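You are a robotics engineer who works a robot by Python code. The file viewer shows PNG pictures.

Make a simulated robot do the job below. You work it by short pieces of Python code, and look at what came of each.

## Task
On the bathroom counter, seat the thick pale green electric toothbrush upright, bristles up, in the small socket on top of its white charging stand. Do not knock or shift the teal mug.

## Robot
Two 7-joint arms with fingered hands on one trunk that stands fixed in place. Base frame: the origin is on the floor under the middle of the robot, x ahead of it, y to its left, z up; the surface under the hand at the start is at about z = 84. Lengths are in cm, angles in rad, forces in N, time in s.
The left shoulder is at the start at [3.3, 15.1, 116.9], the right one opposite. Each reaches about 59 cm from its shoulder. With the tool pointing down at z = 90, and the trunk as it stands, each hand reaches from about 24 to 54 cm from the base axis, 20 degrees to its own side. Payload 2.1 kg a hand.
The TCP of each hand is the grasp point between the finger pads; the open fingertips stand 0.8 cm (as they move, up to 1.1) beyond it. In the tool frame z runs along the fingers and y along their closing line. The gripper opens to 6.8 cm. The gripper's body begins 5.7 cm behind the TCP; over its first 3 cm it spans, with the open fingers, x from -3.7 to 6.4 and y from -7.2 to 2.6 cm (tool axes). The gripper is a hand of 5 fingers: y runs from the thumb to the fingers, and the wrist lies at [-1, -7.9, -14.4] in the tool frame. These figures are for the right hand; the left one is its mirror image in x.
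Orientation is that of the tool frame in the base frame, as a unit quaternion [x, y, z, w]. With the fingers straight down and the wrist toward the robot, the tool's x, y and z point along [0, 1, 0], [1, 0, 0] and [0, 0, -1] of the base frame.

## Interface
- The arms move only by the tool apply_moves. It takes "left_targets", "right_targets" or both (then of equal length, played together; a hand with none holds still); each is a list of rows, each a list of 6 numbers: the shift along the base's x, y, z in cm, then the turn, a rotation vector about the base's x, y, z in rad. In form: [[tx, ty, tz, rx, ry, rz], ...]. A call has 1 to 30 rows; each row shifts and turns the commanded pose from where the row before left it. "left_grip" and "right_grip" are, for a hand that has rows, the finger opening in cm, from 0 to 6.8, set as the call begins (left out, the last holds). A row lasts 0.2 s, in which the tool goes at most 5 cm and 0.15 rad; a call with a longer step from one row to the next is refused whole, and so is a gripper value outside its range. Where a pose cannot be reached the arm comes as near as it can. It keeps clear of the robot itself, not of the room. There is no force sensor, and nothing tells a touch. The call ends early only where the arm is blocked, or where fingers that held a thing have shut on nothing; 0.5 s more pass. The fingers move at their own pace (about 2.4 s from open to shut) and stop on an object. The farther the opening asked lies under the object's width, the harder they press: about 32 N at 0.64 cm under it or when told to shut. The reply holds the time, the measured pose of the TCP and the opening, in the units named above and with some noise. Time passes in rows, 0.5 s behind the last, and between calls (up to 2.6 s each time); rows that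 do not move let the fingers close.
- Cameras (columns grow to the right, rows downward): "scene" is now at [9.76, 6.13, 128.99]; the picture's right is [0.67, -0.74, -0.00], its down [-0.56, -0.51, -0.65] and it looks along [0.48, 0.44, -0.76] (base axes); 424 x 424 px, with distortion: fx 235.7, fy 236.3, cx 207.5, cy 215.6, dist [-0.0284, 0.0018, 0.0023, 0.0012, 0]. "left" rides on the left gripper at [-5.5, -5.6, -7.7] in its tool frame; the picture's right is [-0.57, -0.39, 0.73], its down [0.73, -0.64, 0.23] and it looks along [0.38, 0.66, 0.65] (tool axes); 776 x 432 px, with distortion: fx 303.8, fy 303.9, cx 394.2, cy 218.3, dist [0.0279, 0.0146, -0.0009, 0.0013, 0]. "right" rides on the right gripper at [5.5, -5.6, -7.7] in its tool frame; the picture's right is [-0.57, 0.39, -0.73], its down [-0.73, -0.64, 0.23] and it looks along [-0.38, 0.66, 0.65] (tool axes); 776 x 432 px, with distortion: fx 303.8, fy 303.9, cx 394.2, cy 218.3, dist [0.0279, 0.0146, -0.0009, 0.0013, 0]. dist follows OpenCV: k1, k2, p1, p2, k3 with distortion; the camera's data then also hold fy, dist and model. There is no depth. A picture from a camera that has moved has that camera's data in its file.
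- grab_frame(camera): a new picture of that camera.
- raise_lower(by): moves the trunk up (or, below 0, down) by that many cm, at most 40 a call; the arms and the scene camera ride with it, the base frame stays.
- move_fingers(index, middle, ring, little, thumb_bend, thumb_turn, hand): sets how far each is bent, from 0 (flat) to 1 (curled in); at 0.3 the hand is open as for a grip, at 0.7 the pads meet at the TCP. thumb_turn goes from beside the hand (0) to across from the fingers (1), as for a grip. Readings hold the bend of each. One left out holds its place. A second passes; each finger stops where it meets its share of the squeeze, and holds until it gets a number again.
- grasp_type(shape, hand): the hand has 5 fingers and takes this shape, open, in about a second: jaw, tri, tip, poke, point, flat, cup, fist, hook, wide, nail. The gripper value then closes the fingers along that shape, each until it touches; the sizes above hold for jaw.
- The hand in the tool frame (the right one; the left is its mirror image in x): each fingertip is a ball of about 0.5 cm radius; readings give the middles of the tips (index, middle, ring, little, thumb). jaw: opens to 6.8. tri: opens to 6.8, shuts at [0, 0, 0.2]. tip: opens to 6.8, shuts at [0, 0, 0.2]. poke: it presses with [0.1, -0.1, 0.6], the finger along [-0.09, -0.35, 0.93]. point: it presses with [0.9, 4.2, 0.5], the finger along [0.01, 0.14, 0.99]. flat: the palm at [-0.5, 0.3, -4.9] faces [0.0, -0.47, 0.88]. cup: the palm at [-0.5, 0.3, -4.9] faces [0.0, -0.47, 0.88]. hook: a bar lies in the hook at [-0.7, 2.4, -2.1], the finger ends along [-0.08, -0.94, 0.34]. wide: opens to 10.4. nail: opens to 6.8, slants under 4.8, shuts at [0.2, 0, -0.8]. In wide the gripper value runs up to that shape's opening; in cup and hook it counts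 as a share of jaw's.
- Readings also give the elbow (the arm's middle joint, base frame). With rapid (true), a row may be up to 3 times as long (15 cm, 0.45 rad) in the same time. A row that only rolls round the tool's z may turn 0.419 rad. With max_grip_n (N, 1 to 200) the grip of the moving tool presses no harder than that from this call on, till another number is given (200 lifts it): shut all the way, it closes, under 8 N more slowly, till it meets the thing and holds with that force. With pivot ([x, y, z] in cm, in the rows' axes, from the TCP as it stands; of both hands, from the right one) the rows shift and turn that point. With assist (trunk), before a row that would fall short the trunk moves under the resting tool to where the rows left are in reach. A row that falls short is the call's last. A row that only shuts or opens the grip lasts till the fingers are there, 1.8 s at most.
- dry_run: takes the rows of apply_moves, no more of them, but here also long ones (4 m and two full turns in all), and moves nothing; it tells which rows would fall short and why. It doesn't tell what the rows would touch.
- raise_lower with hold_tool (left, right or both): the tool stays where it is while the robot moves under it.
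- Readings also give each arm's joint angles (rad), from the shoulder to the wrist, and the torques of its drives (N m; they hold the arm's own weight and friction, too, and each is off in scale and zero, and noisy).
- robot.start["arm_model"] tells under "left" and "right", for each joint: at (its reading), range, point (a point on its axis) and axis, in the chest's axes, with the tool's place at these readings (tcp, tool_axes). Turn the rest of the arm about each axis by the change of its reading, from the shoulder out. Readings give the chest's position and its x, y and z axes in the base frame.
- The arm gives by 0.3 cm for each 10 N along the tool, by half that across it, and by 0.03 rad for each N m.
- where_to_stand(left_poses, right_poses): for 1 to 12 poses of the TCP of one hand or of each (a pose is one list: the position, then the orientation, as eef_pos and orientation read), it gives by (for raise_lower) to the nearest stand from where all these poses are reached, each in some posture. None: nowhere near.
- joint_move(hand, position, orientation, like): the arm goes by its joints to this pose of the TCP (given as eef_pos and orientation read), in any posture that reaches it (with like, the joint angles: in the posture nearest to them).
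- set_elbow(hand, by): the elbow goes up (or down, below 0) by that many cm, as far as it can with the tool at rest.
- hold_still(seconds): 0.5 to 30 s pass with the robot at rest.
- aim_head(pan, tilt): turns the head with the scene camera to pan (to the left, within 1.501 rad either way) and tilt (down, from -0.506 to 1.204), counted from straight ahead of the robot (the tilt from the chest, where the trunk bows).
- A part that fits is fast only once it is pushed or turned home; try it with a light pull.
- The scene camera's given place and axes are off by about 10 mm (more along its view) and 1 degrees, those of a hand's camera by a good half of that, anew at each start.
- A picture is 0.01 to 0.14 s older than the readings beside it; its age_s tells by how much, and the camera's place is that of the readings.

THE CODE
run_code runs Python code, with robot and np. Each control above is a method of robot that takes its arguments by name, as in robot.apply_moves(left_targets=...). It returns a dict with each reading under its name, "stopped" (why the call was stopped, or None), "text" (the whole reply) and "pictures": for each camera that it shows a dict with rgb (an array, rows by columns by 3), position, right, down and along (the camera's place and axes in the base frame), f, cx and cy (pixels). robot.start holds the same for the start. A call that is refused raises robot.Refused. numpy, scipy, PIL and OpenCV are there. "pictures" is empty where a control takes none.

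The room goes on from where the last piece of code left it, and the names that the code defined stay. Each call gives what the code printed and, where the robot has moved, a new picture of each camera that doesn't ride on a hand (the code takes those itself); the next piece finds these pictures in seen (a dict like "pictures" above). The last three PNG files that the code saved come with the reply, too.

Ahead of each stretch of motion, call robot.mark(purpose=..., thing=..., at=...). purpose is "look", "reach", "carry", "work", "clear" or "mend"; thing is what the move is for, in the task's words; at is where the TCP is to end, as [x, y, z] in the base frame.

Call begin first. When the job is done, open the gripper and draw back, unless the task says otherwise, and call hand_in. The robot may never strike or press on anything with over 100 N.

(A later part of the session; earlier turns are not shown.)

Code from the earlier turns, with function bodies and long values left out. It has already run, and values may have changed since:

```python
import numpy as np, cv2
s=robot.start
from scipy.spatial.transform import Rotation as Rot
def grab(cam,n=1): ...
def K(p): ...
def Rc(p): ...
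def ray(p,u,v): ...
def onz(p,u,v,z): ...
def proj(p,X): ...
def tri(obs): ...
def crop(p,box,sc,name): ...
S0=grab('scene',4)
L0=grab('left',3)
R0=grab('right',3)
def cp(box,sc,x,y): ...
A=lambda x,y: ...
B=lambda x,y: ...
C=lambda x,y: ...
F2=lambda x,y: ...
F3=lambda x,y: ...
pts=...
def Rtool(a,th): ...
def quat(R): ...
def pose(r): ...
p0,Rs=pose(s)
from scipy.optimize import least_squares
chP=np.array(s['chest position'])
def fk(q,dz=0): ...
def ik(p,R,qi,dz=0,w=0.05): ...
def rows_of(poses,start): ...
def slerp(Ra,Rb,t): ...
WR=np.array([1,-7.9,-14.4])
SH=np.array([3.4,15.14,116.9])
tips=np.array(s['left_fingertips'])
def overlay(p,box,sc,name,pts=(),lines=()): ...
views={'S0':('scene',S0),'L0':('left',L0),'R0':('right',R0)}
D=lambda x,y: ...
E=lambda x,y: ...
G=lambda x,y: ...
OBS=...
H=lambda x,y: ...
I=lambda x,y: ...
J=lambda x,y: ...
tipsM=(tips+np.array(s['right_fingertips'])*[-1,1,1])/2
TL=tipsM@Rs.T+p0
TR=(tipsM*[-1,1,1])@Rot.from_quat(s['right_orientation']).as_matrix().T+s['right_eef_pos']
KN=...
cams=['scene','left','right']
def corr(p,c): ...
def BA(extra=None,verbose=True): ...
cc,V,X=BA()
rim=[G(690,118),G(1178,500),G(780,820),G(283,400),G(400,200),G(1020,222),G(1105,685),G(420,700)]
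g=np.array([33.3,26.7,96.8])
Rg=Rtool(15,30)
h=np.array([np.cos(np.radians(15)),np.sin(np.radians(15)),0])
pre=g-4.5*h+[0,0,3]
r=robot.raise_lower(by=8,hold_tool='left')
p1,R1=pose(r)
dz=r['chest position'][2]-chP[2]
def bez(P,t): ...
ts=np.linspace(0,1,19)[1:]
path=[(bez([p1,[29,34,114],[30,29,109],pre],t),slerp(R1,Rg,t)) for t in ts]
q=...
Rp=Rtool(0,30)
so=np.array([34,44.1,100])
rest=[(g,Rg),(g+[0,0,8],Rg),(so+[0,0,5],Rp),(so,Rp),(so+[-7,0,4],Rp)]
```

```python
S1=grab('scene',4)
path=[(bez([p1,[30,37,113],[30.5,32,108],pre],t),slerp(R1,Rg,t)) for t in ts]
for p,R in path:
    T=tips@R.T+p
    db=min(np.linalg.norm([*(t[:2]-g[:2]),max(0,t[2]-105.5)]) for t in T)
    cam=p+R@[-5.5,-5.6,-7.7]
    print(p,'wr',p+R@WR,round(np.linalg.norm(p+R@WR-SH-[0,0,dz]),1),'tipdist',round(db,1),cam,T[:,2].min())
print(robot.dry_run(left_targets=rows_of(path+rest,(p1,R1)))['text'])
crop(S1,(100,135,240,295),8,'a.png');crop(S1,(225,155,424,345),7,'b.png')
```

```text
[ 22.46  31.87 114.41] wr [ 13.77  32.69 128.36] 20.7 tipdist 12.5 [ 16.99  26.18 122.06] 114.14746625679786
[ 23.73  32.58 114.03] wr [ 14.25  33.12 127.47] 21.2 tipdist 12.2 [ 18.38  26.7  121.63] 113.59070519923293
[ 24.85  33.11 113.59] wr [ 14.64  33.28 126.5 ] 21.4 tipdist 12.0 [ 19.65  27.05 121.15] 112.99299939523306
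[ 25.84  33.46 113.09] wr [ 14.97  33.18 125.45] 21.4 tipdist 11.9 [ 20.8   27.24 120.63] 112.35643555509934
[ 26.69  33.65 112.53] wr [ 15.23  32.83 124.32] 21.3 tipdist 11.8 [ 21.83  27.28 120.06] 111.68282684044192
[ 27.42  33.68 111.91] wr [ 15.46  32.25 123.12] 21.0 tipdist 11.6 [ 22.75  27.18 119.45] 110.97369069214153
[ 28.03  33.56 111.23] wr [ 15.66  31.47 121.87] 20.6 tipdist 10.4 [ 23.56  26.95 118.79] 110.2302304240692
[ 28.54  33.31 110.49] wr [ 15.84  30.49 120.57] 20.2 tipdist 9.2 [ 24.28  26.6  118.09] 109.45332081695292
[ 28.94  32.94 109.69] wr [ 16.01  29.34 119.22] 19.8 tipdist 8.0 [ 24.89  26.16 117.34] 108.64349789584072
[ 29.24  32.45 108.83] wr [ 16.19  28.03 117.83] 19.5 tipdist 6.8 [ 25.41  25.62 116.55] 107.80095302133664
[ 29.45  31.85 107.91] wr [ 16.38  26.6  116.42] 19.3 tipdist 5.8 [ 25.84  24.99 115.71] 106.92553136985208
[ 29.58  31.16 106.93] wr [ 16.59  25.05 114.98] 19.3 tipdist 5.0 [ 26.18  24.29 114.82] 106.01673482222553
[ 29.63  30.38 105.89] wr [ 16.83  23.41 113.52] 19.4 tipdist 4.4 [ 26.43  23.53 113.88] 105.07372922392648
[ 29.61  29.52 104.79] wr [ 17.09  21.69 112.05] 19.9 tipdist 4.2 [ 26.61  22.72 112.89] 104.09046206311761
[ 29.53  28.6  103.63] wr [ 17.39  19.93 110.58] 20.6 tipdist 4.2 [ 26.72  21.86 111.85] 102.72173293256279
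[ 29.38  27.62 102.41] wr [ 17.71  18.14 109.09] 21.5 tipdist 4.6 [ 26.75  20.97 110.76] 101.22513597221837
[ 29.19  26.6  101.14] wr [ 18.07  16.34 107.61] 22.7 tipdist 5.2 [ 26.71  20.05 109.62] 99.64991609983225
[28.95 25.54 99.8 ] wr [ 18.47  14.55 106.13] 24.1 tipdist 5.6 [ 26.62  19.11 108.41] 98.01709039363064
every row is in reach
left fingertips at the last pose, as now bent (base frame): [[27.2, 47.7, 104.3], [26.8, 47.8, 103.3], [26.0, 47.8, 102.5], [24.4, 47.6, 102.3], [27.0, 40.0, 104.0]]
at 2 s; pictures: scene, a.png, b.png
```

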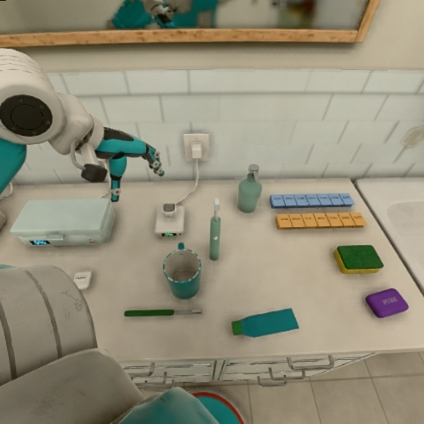

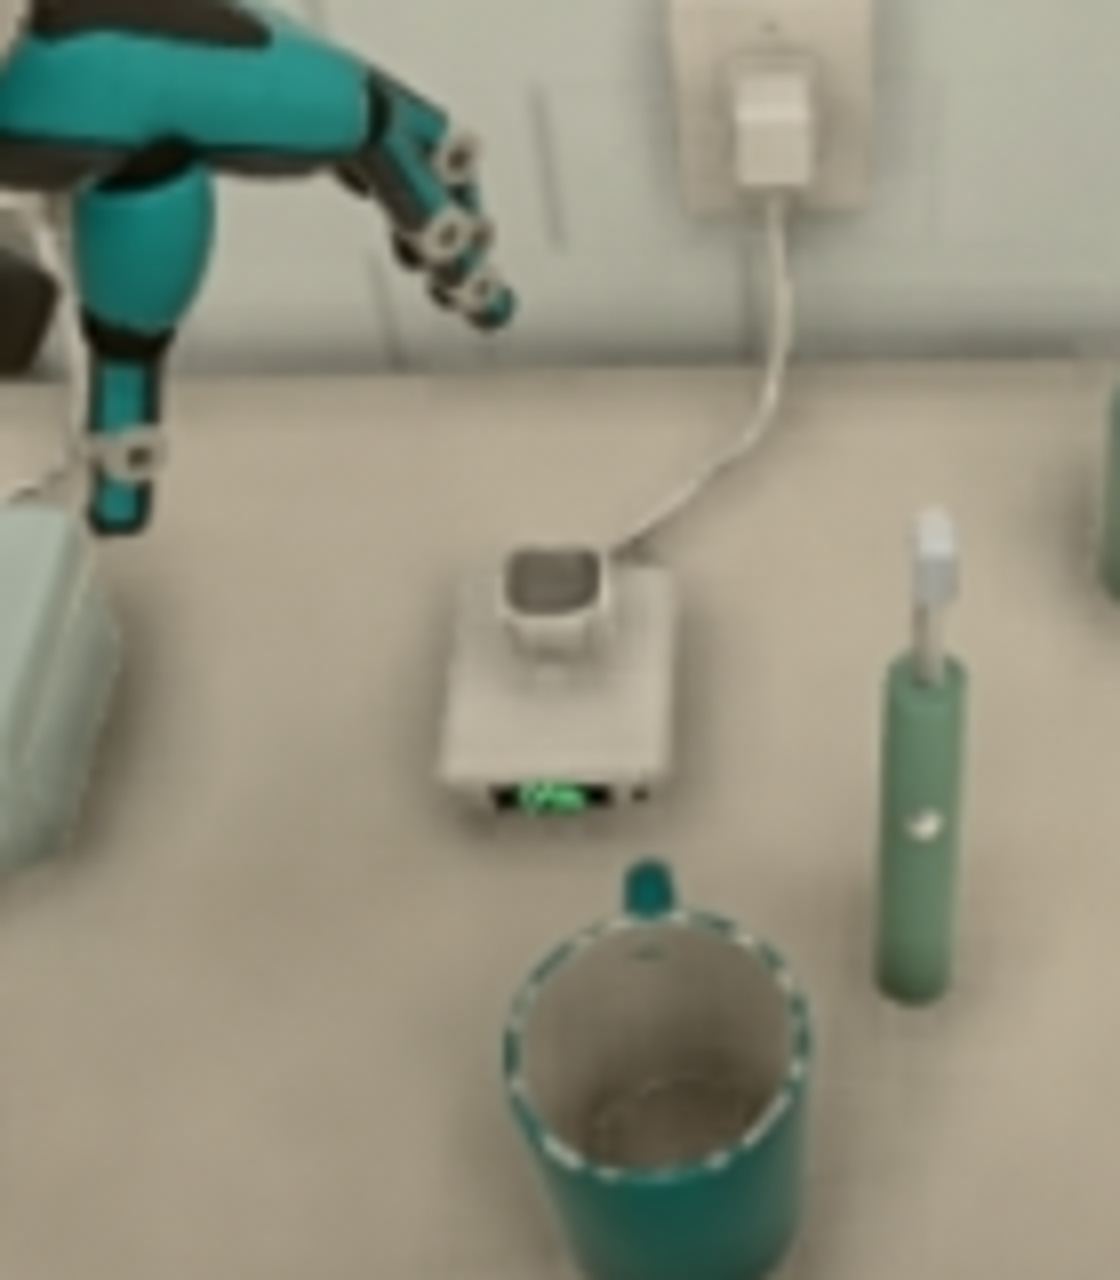

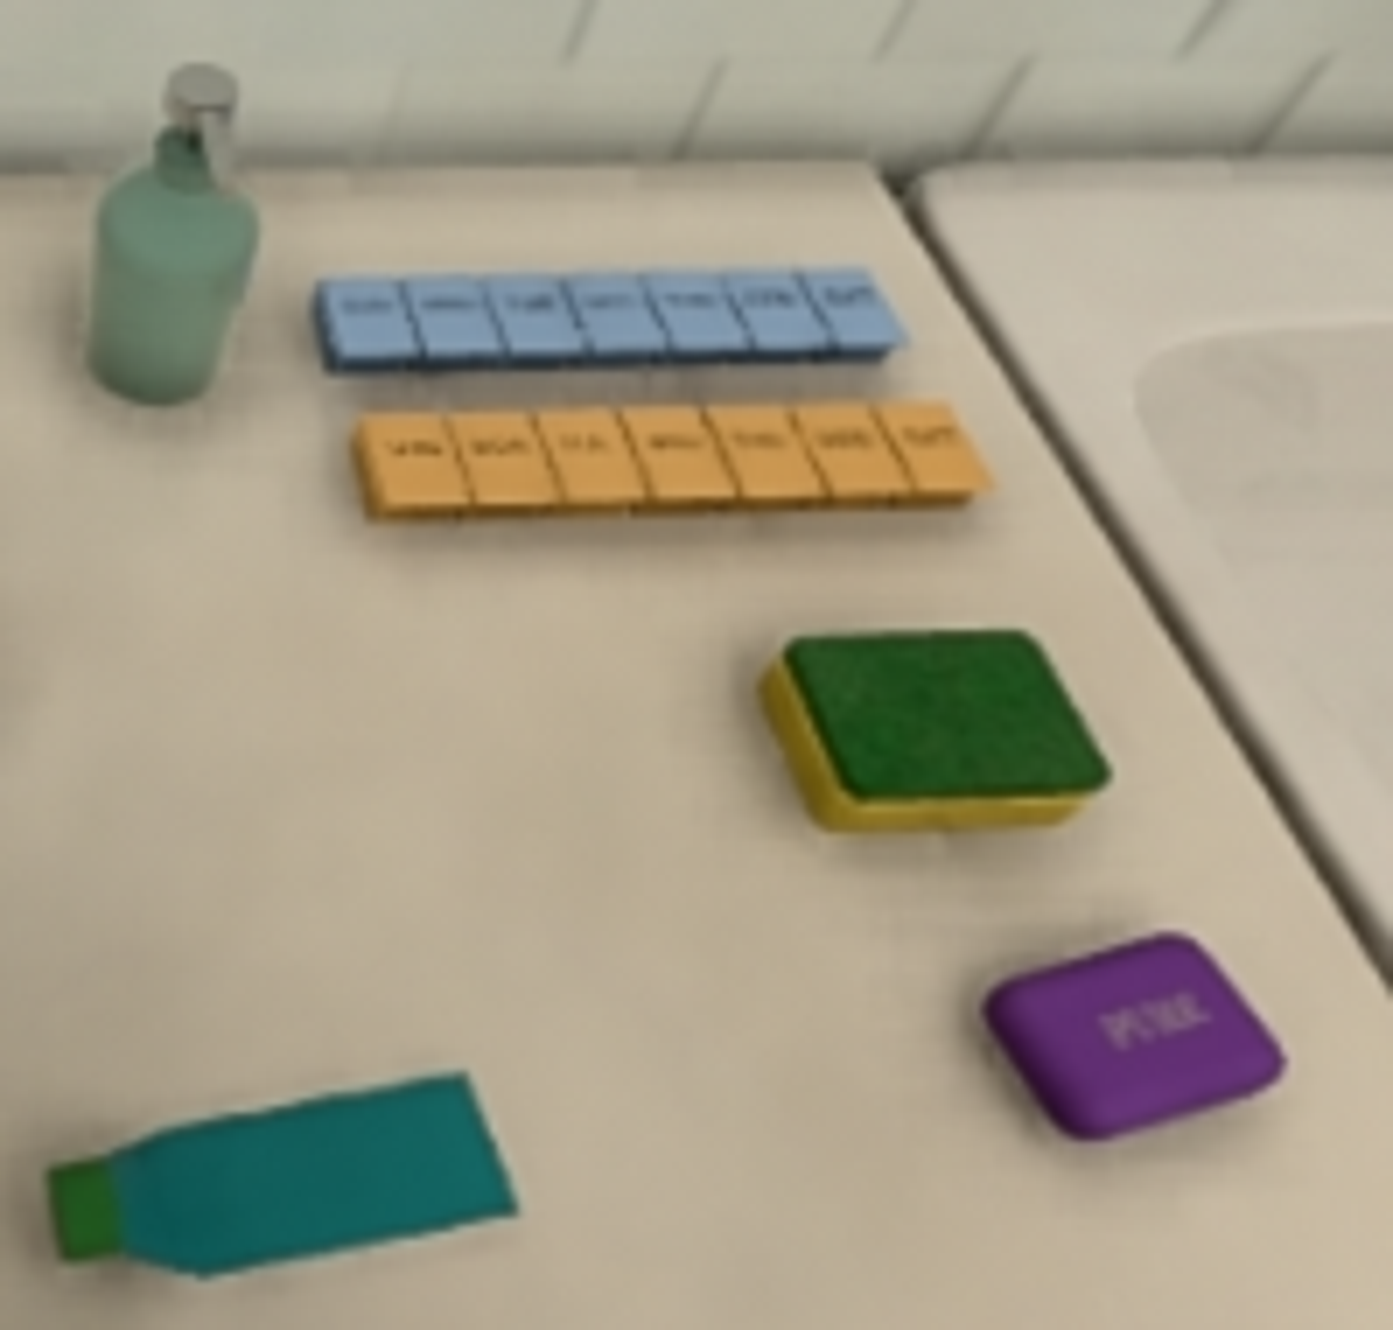

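```python
views['S1']=('scene',S1)
A1=lambda x,y:cp((100,135),8,x,y);D1=lambda x,y:cp((225,155),7,x,y)
for k,uv in {'btn':A1(924,824),'htop':A1(927,679),'sock':A1(553,581),'led':A1(641,793),'dispL':A1(492,798),'dispR':A1(611,795),'hbot':A1(913,975),'mugmark':A1(648,953),'pump':D1(202,87),'oSUN':D1(413,447),'oWED':D1(674,443),'oSAT':D1(934,437),'bSUN':D1(367,305),'bWED':D1(608,300),'bFRI':D1(769,297),'tube':D1(468,1072),'tube2':D1(520,1213),'pure':D1(1153,1019),'corner':D1(871,161)}.items(): OBS[k]['S1']=uv
T1=tipsM@R1.T+p1
KN+= [('S1',T1[0],A1(491,303),1),('S1',T1[4],A1(119,508),1)]
cmd=(p1,R1)
def go(poses,**kw):
    global cmd,last
    last=robot.apply_moves(left_targets=rows_of(poses,cmd),**kw); cmd=poses[-1]
    pm,Rm=pose(last)
    print('stopped',last['stopped'],'t',last['time_s'],'pos',pm,'err',pm-cmd[0],np.degrees(Rot.from_matrix(Rm@cmd[1].T).as_rotvec()))
    for k in ['left_gripper_width','left_bend','left_fingertips','left_joint angles','left_joint torques','left_elbow','chest position']: print(k,last[k])
    return last
r2=go(path[:9])
L2=grab('left',3);S2=grab('scene',3)
crop(L2,(0,0,776,432),2,'a.png')
```

```text
stopped None t 4.7 pos [ 28.83  32.96 109.69] err [-0.11  0.02 -0.  ] [-0.04 -0.1   0.1 ]
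left_gripper_width 6.78
left_bend [0.3, 0.3, 0.3, 0.3, 0.3, 0.97]
left_fingertips [[-0.46, 3.79, 0.15], [0.76, 3.89, 0.29], [1.82, 3.88, 0.05], [2.81, 3.7, -1.25], [-0.04, -3.87, 0.08]]
left_joint angles [-0.494, 0.752, 0.686, 2.416, 0.456, -1.196, 1.229]
left_joint torques [0.37, 3.83, 1.91, 0.83, -0.08, 0.23, -0.02]
left_elbow [-3.0, 31.17, 111.27]
chest position [1.15, 0.11, 124.99]
at 5 s; pictures: scene, a.png
```

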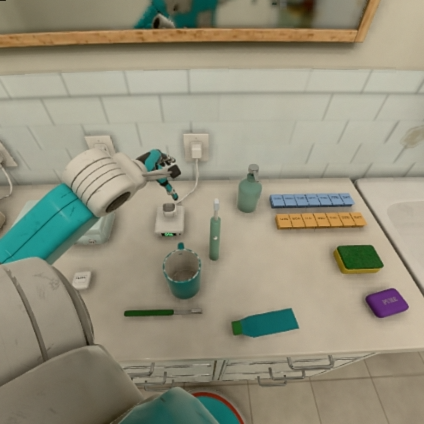

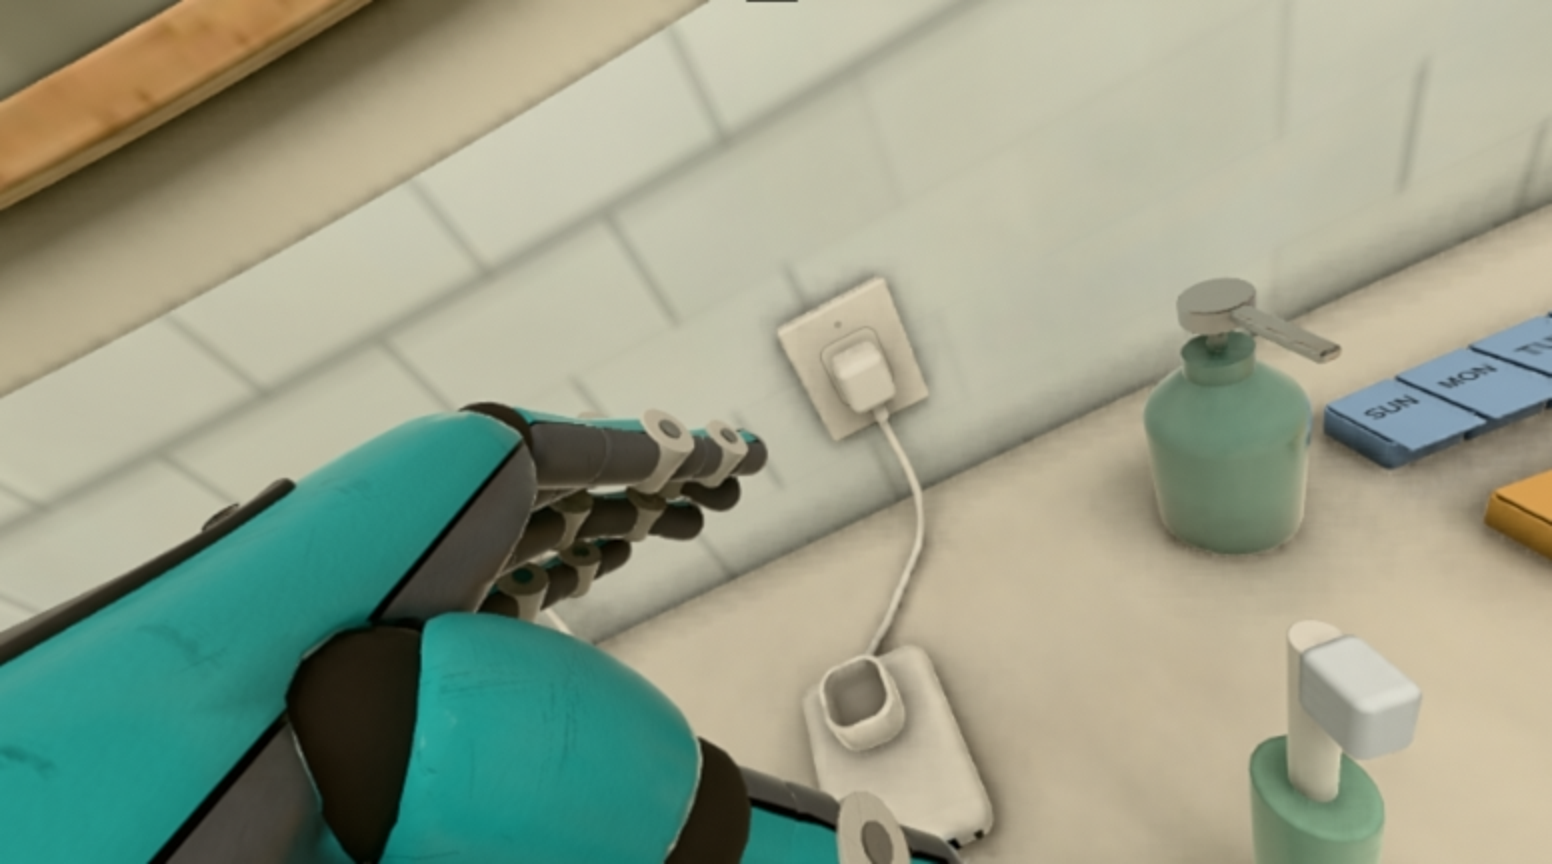

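```python
crop(L2,(390,312,510,432),10,'a.png');crop(L2,(610,302,730,432),10,'b.png');crop(L2,(375,125,775,245),4,'c.png')
```

```text
at 5 s; pictures: a.png, b.png, c.png
```

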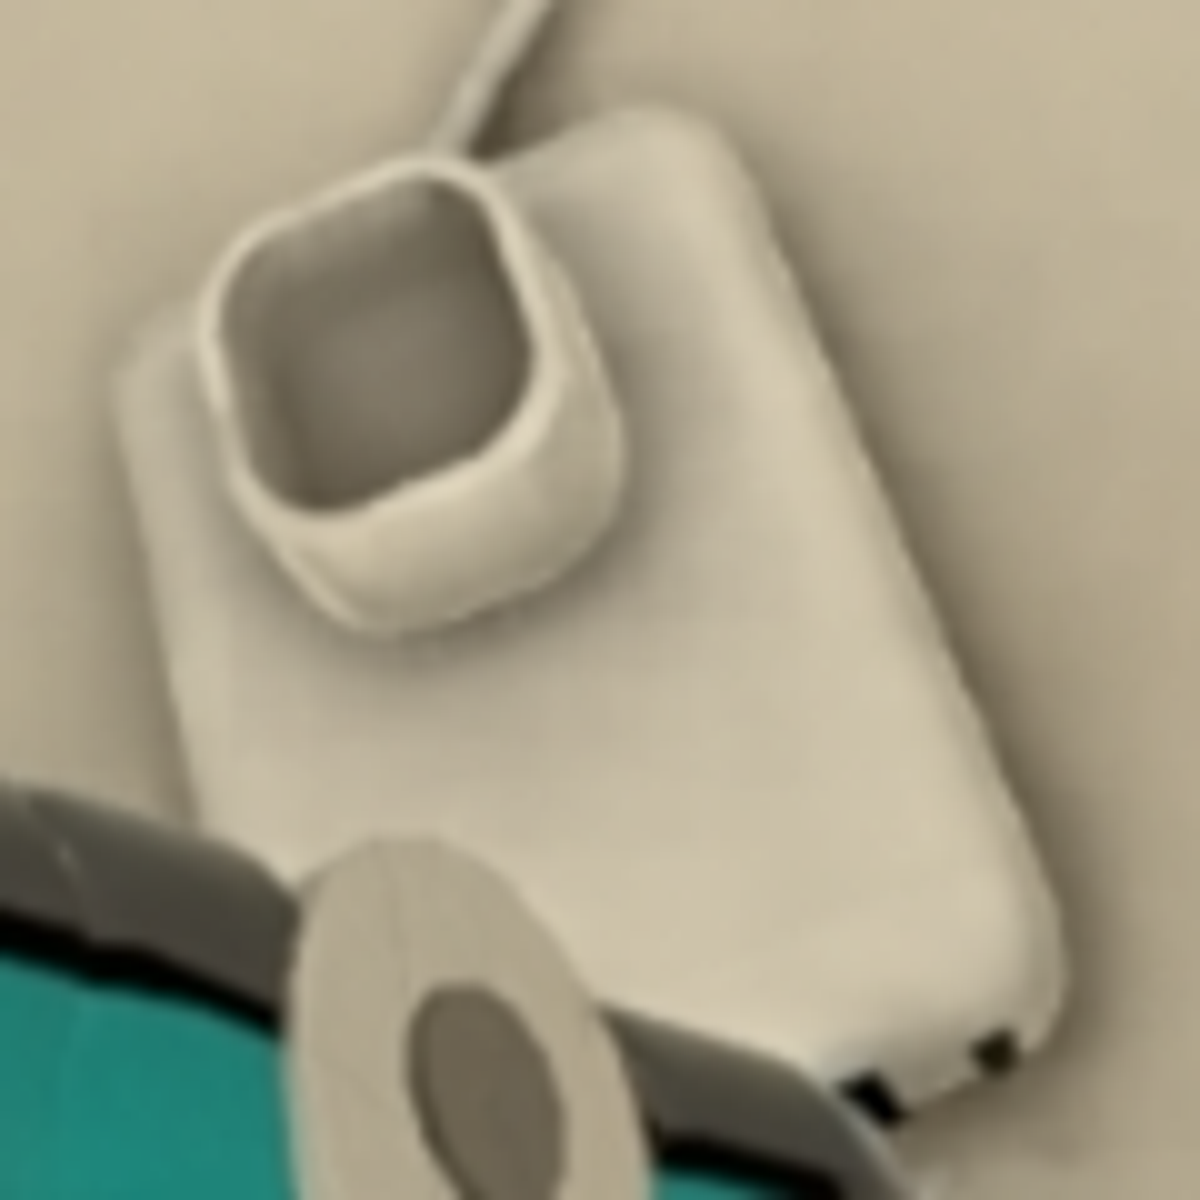

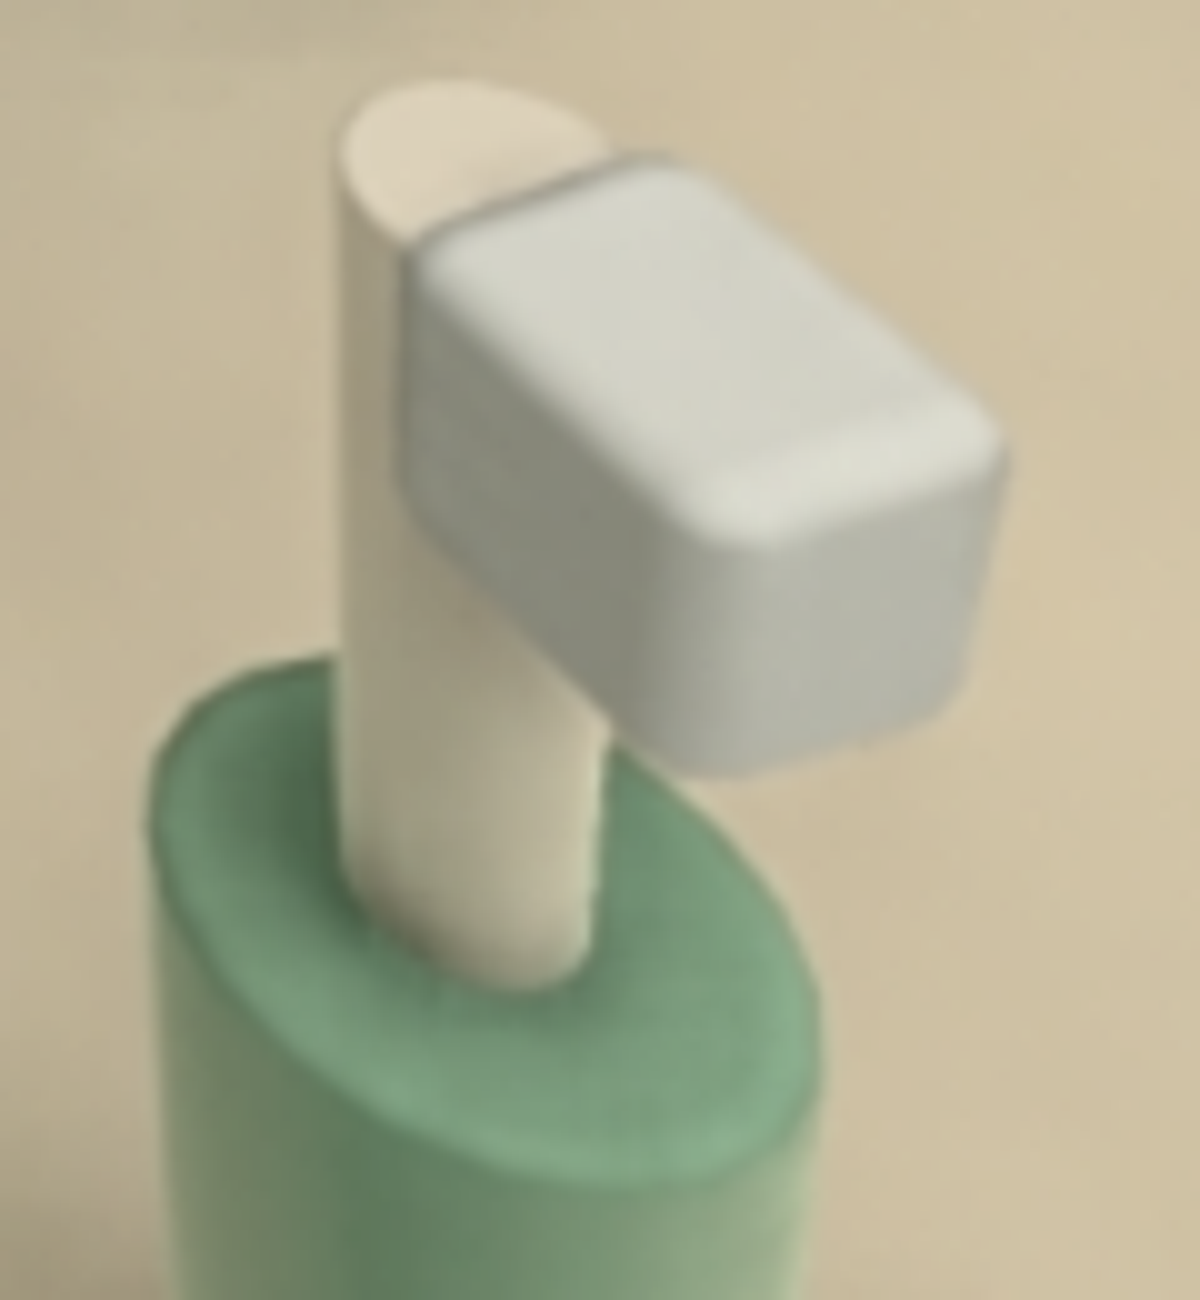

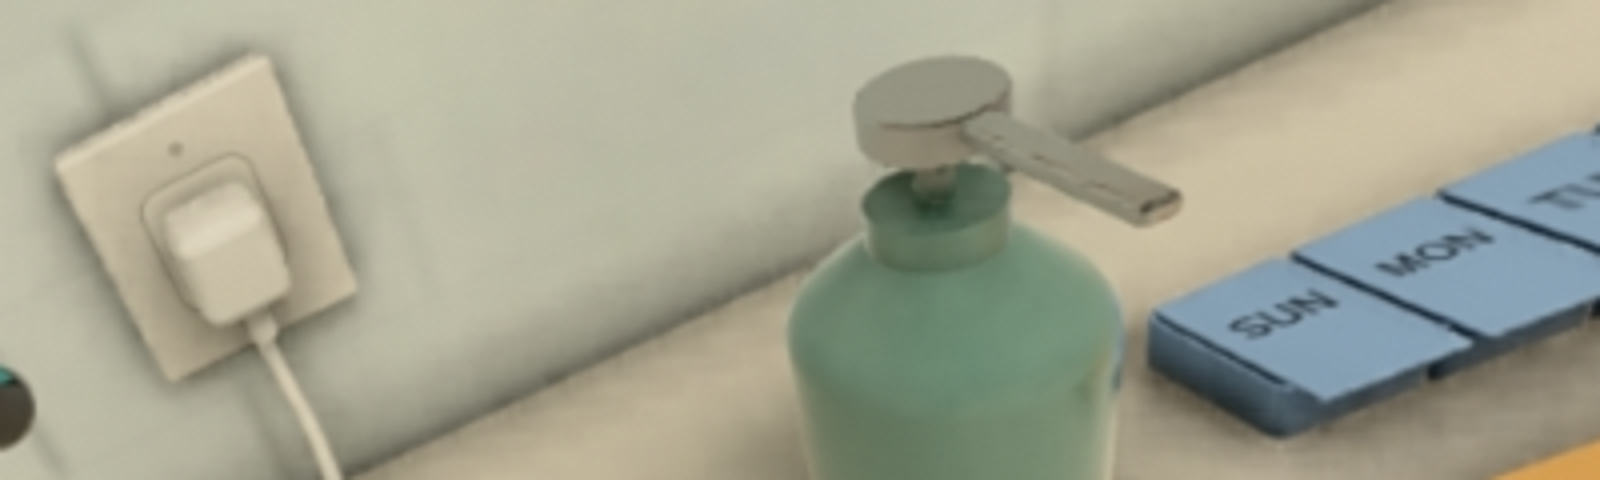

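```python
views['L2']=('left',L2)
a2=lambda x,y:cp((390,312),10,x,y);b2=lambda x,y:cp((610,302),10,x,y);c2=lambda x,y:cp((375,125),4,x,y)
for k,uv in {'sock':a2(375,341),'led':a2(994,1054),'dispR':a2(893,1093),'htop':b2(470,902),'pump':c2(933,91),'bSUN':c2(1282,314)}.items(): OBS[k]['L2']=uv
OBS['screw']={'S1':A1(769,27),'L2':c2(176,149),'S0':F3(579,336)}
cc,V,X=BA()
zs=X['sock'][2]
for uv in [(325,212),(512,265),(420,485),(232,410),(430,175),(318,515),(222,320),(535,360)]:
    d=onz(V['L2'],*a2(*uv),zs)-X['sock'];print(uv,d,np.linalg.norm(d).round(2))
for uv in [(148,810),(820,1040),(600,1180),(300,658),(740,855),(290,1040)]:
    d=onz(V['L2'],*b2(*uv),X['htop'][2])-X['htop'];print(uv,d,np.linalg.norm(d).round(2))
e=onz(V['L2'],*a2(428,503),zs)
for k in (1.5,2,2.5,3): print(k,(proj(V['L2'],e-[0,0,k])[0]+.5-[390,312])*10)
```

```text
scene [-0.18 -0.62  0.06] [-0.57 -0.17 -0.46]
left [ 0.18 -0.77  0.61] [ 0.1   0.11 -0.54]
right [-0.2  -0.63 -0.66] [-1.05  0.06 -0.41]
btn [32.66 25.74 94.03] sd [0.17 0.1  0.28] {'S0': (0.0, -0.0), 'L0': (-0.1, -0.1), 'S1': (-0.1, 0.2)}
htop [33.46 26.57 98.97] sd [0.11 0.08 0.18] {'S0': (-0.1, -0.2), 'L0': (0.3, 0.0), 'S1': (-0.3, 0.3), 'L2': (0.1, -0.2)}
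sock [34.27 44.08 89.12] sd [0.18 0.26 0.41] {'S0': (-0.1, 0.0), 'L0': (0.1, -0.2), 'S1': (0.0, 0.1), 'L2': (-0.2, -0.1)}
led [31.75 37.45 85.45] sd [0.13 0.14 0.35] {'S0': (-0.1, -0.2), 'L0': (0.3, 0.1), 'S1': (-0.1, 0.1), 'L2': (0.2, -0.2)}
dispL [28.29 41.01 85.38] sd [0.21 0.34 0.58] {'S0': (0.1, -0.2), 'L0': (0.1, 0.4), 'S1': (0.2, 0.0)}
dispR [31.06 38.23 85.31] sd [0.12 0.15 0.35] {'S0': (0.0, -0.1), 'L0': (0.4, -0.0), 'S1': (-0.1, 0.1), 'L2': (-0.0, -0.2)}
brist_tl [ 32.48  26.07 104.86] sd [0.18 0.1  0.19] {'S0': (0.0, -0.1), 'L0': (0.1, 0.0)}
brist_tr [ 33.02  25.45 104.92] sd [0.18 0.09 0.19] {'S0': (0.1, -0.2), 'L0': (0.2, 0.2)}
hbot [33.44 26.59 83.86] sd [0.16 0.11 0.33] {'S0': (-0.1, 0.3), 'L0': (-0.5, -0.6), 'S1': (-0.2, 0.2)}
pump [53.51 30.96 98.79] sd [0.37 0.15 0.27] {'S0': (0.2, -0.3), 'L0': (-0.1, -1.1), 'S1': (-0.0, 0.4), 'L2': (-0.5, 0.4)}
thin [16.97 23.68 84.38] sd [0.12 0.11 0.35] {'S0': (0.6, -0.2), 'L0': (0.1, 0.5)}
oSUN [55.   19.32 86.1 ] sd [0.33 0.13 0.35] {'S0': (0.3, -0.0), 'L0': (0.0, 0.1), 'R0': (-0.1, -0.2), 'S1': (-0.1, 0.2)}
oWED [62.74 11.65 85.96] sd [0.42 0.14 0.39] {'S0': (0.1, -0.1), 'L0': (-0.2, 0.1), 'R0': (-0.2, 0.6), 'S1': (-0.1, -0.2)}
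bSUN [60.79 24.93 85.95] sd [0.33 0.13 0.3 ] {'S0': (0.1, 0.4), 'L0': (0.2, 0.3), 'R0': (-0.1, -0.4), 'S1': (0.2, 0.4), 'L2': (0.0, -0.6)}
bWED [68.55 17.34 85.86] sd [0.52 0.16 0.43] {'S0': (0.1, -0.0), 'L0': (-0.1, 0.1), 'R0': (-0.3, -0.1), 'S1': (0.2, 0.1)}
bFRI [73.78 12.19 85.76] sd [0.6  0.17 0.45] {'S0': (0.0, 0.2), 'L0': (-0.1, -0.1), 'R0': (-0.1, -0.2), 'S1': (0.1, 0.0)}
oSAT [70.84  3.85 85.53] sd [1.09 0.2  0.89] {'S0': (0.0, -0.0), 'R0': (0.6, 0.4), 'S1': (-0.4, -0.1)}
tube [35.53  5.03 83.8 ] sd [0.2  0.14 0.29] {'S0': (0.2, 0.0), 'L0': (-0.1, 0.0), 'R0': (0.1, 0.4), 'S1': (-0.3, -0.2)}
tube2 [32.87  1.58 83.73] sd [0.23 0.15 0.41] {'S0': (0.0, -0.0), 'R0': (-0.1, -0.1), 'S1': (0.0, 0.1)}
pure [ 50.51 -10.35  86.21] sd [0.42 0.28 0.52] {'S0': (-0.0, -0.1), 'R0': (0.3, 0.1), 'S1': (-0.1, 0.1)}
corner [90.09 12.75 83.14] sd [0.94 0.22 0.59] {'S0': (-0.2, -0.2), 'L0': (0.2, 0.0), 'R0': (0.4, 0.5), 'S1': (-0.1, -0.1)}
mugmark [25.43 29.3  92.13] sd [0.13 0.12 0.31] {'S0': (-0.2, -0.0), 'L0': (0.2, 0.3), 'S1': (0.6, -0.2)}
screw [ 51.79  50.24 100.05] sd [0.97 0.94 0.69] {'S1': (0.1, 0.1), 'L2': (-0.3, 0.0), 'S0': (0.1, -0.0)}
[('L0', [-0.3, -0.6]), ('L0', [-0.5, -0.1]), ('L0', [-0.9, 1.4]), ('L0', [0.2, -0.4]), ('S0', [-0.5, -0.2]), ('S0', [0.0, -0.2]), ('S0', [-0.8, -0.2]), ('S0', [-0.5, 0.3]), ('S0', [-0.2, -0.0]), ('R0', [0.0, -0.7]), ('R0', [-0.1, -0.6]), ('R0', [0.1, 0.4]), ('R0', [-1.4, -1.9]), ('S1', [-0.4, 0.7]), ('S1', [0.4, 0.2])]
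(325, 212) [1.05 1.22 0.  ] 1.61
(512, 265) [ 1.25 -1.07  0.  ] 1.65
(420, 485) [-1.13 -1.2   0.  ] 1.64
(232, 410) [-1.23  1.11  0.  ] 1.66
(430, 175) [1.84 0.27 0.  ] 1.86
(318, 515) [-1.8  -0.33  0.  ] 1.83
(222, 320) [-0.43  1.73  0.  ] 1.79
(535, 360) [ 0.44 -1.75  0.  ] 1.81
(148, 810) [-0.12  1.09  0.  ] 1.09
(820, 1040) [-0.07 -1.04  0.  ] 1.04
(600, 1180) [-0.98 -0.42  0.  ] 1.06
(300, 658) [0.86 0.61 0.  ] 1.06
(740, 855) [ 0.61 -0.82  0.  ] 1.02
(290, 1040) [-0.9   0.54  0.  ] 1.05
1.5 [481.84 572.64]
2 [499.12 594.97]
2.5 [516.12 616.94]
3 [532.84 638.56]
at 5 s; pictures: none, as the robot has not moved
```

```python
r=robot.grasp_type(shape='tri',hand='left'); print(r['left_bend'],r['left_fingertips'])
r3=go(path[9:])
L3=grab('left',3);S3=grab('scene',3)
def circ(c,r,n=40): t=np.linspace(0,2*np.pi,n); return np.array(c)+r*np.c_[np.cos(t),np.sin(t),0*t]
overlay(corr(L3,cc['left']),(0,0,776,432),2,'a.png',[X[k] for k in ['btn','htop','hbot','sock','led']],[circ(X['htop'],1.07),circ(X['hbot'],1.07)])
```

```text
[0.31, 0.3, 0.92, 0.92, 0.33, 0.97] [[-0.64, 3.79, 0.21], [0.62, 3.93, 0.27], [1.75, -0.49, -3.36], [2.38, -0.57, -3.57], [-0.04, -3.87, 0.08]]
stopped None t 8.4 pos [ 28.82  25.35 100.06] err [-0.13 -0.19  0.26] [ 0.2  -0.04 -0.15]
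left_gripper_width 6.44
left_bend [0.31, 0.3, 0.95, 0.96, 0.33, 0.97]
left_fingertips [[-0.64, 3.79, 0.21], [0.62, 3.93, 0.27], [1.71, -0.5, -3.6], [2.37, -0.64, -4.16], [-0.04, -3.87, 0.08]]
left_joint angles [-0.3, 0.091, -0.091, 2.176, -0.976, -1.271, 2.367]
left_joint torques [0.61, 1.0, 0.13, 1.26, -0.13, 0.1, 0.03]
left_elbow [-2.15, 16.7, 103.54]
chest position [1.27, 0.02, 124.94]
at 8 s; pictures: scene, a.png
```

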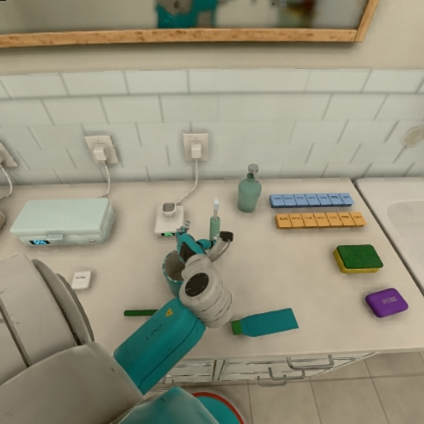

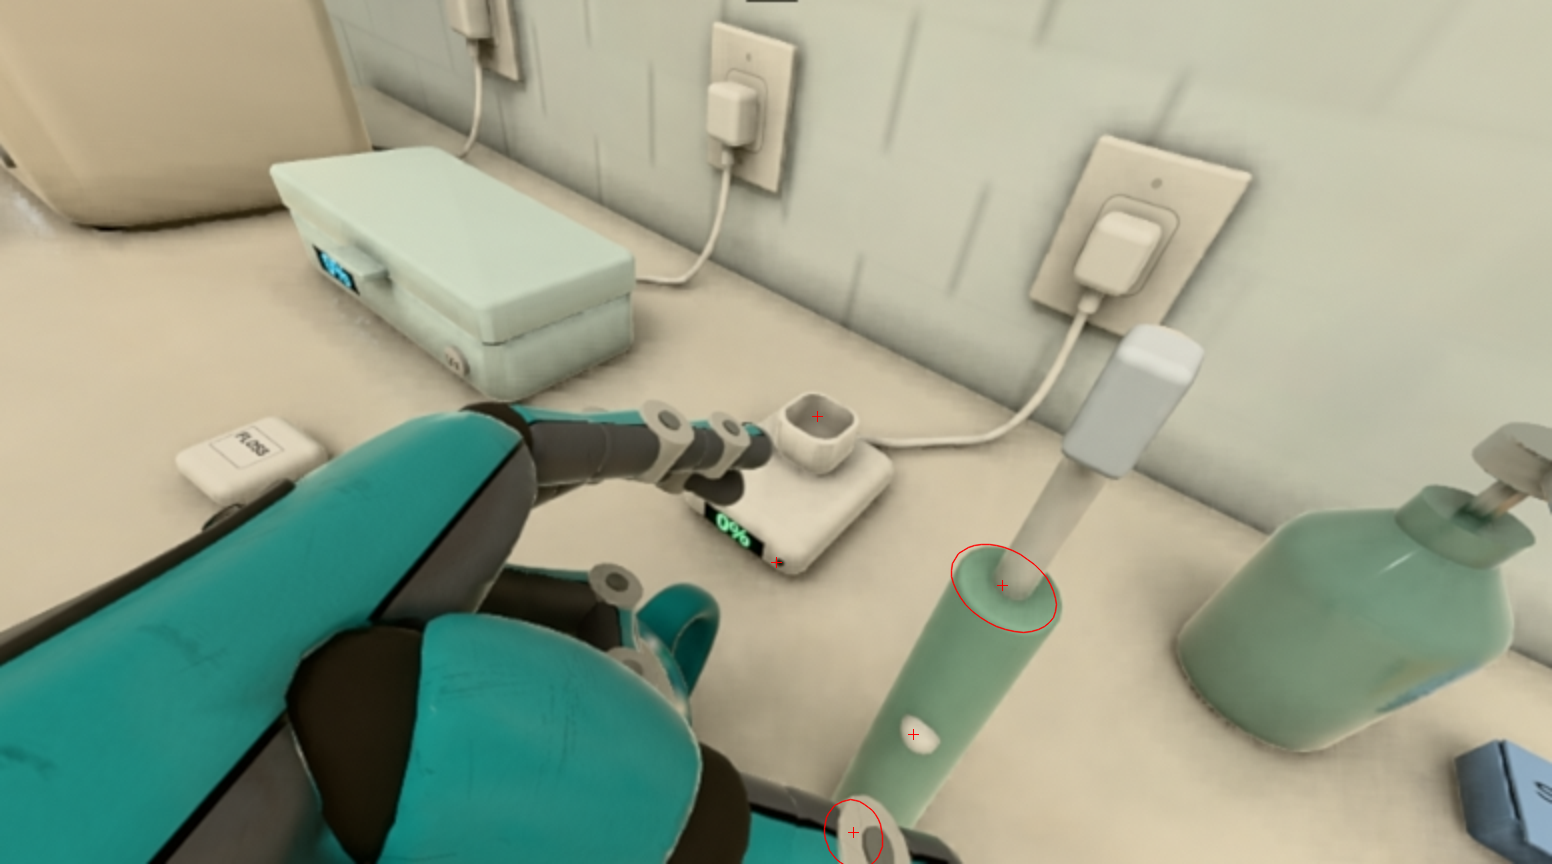

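```python
Rct=Rs.T@Rc(L0); pct=Rs.T@(L0['position']-p0)
def toolpose(p):
    R=Rot.from_matrix(Rc(p)@Rct.T).as_matrix(); return p['position']-R@pct,R
print(pct,toolpose(L3)[0],toolpose(L2)[0])
crop(L3,(340,185,460,295),10,'a.png');crop(L3,(410,260,550,420),8,'b.png');crop(S3,(150,190,250,300),10,'c.png')
```

```text
[-5.46 -5.53 -7.67] [ 28.78  25.28 100.05] [ 28.67  32.79 109.73]
at 8 s; pictures: a.png, b.png, c.png
```

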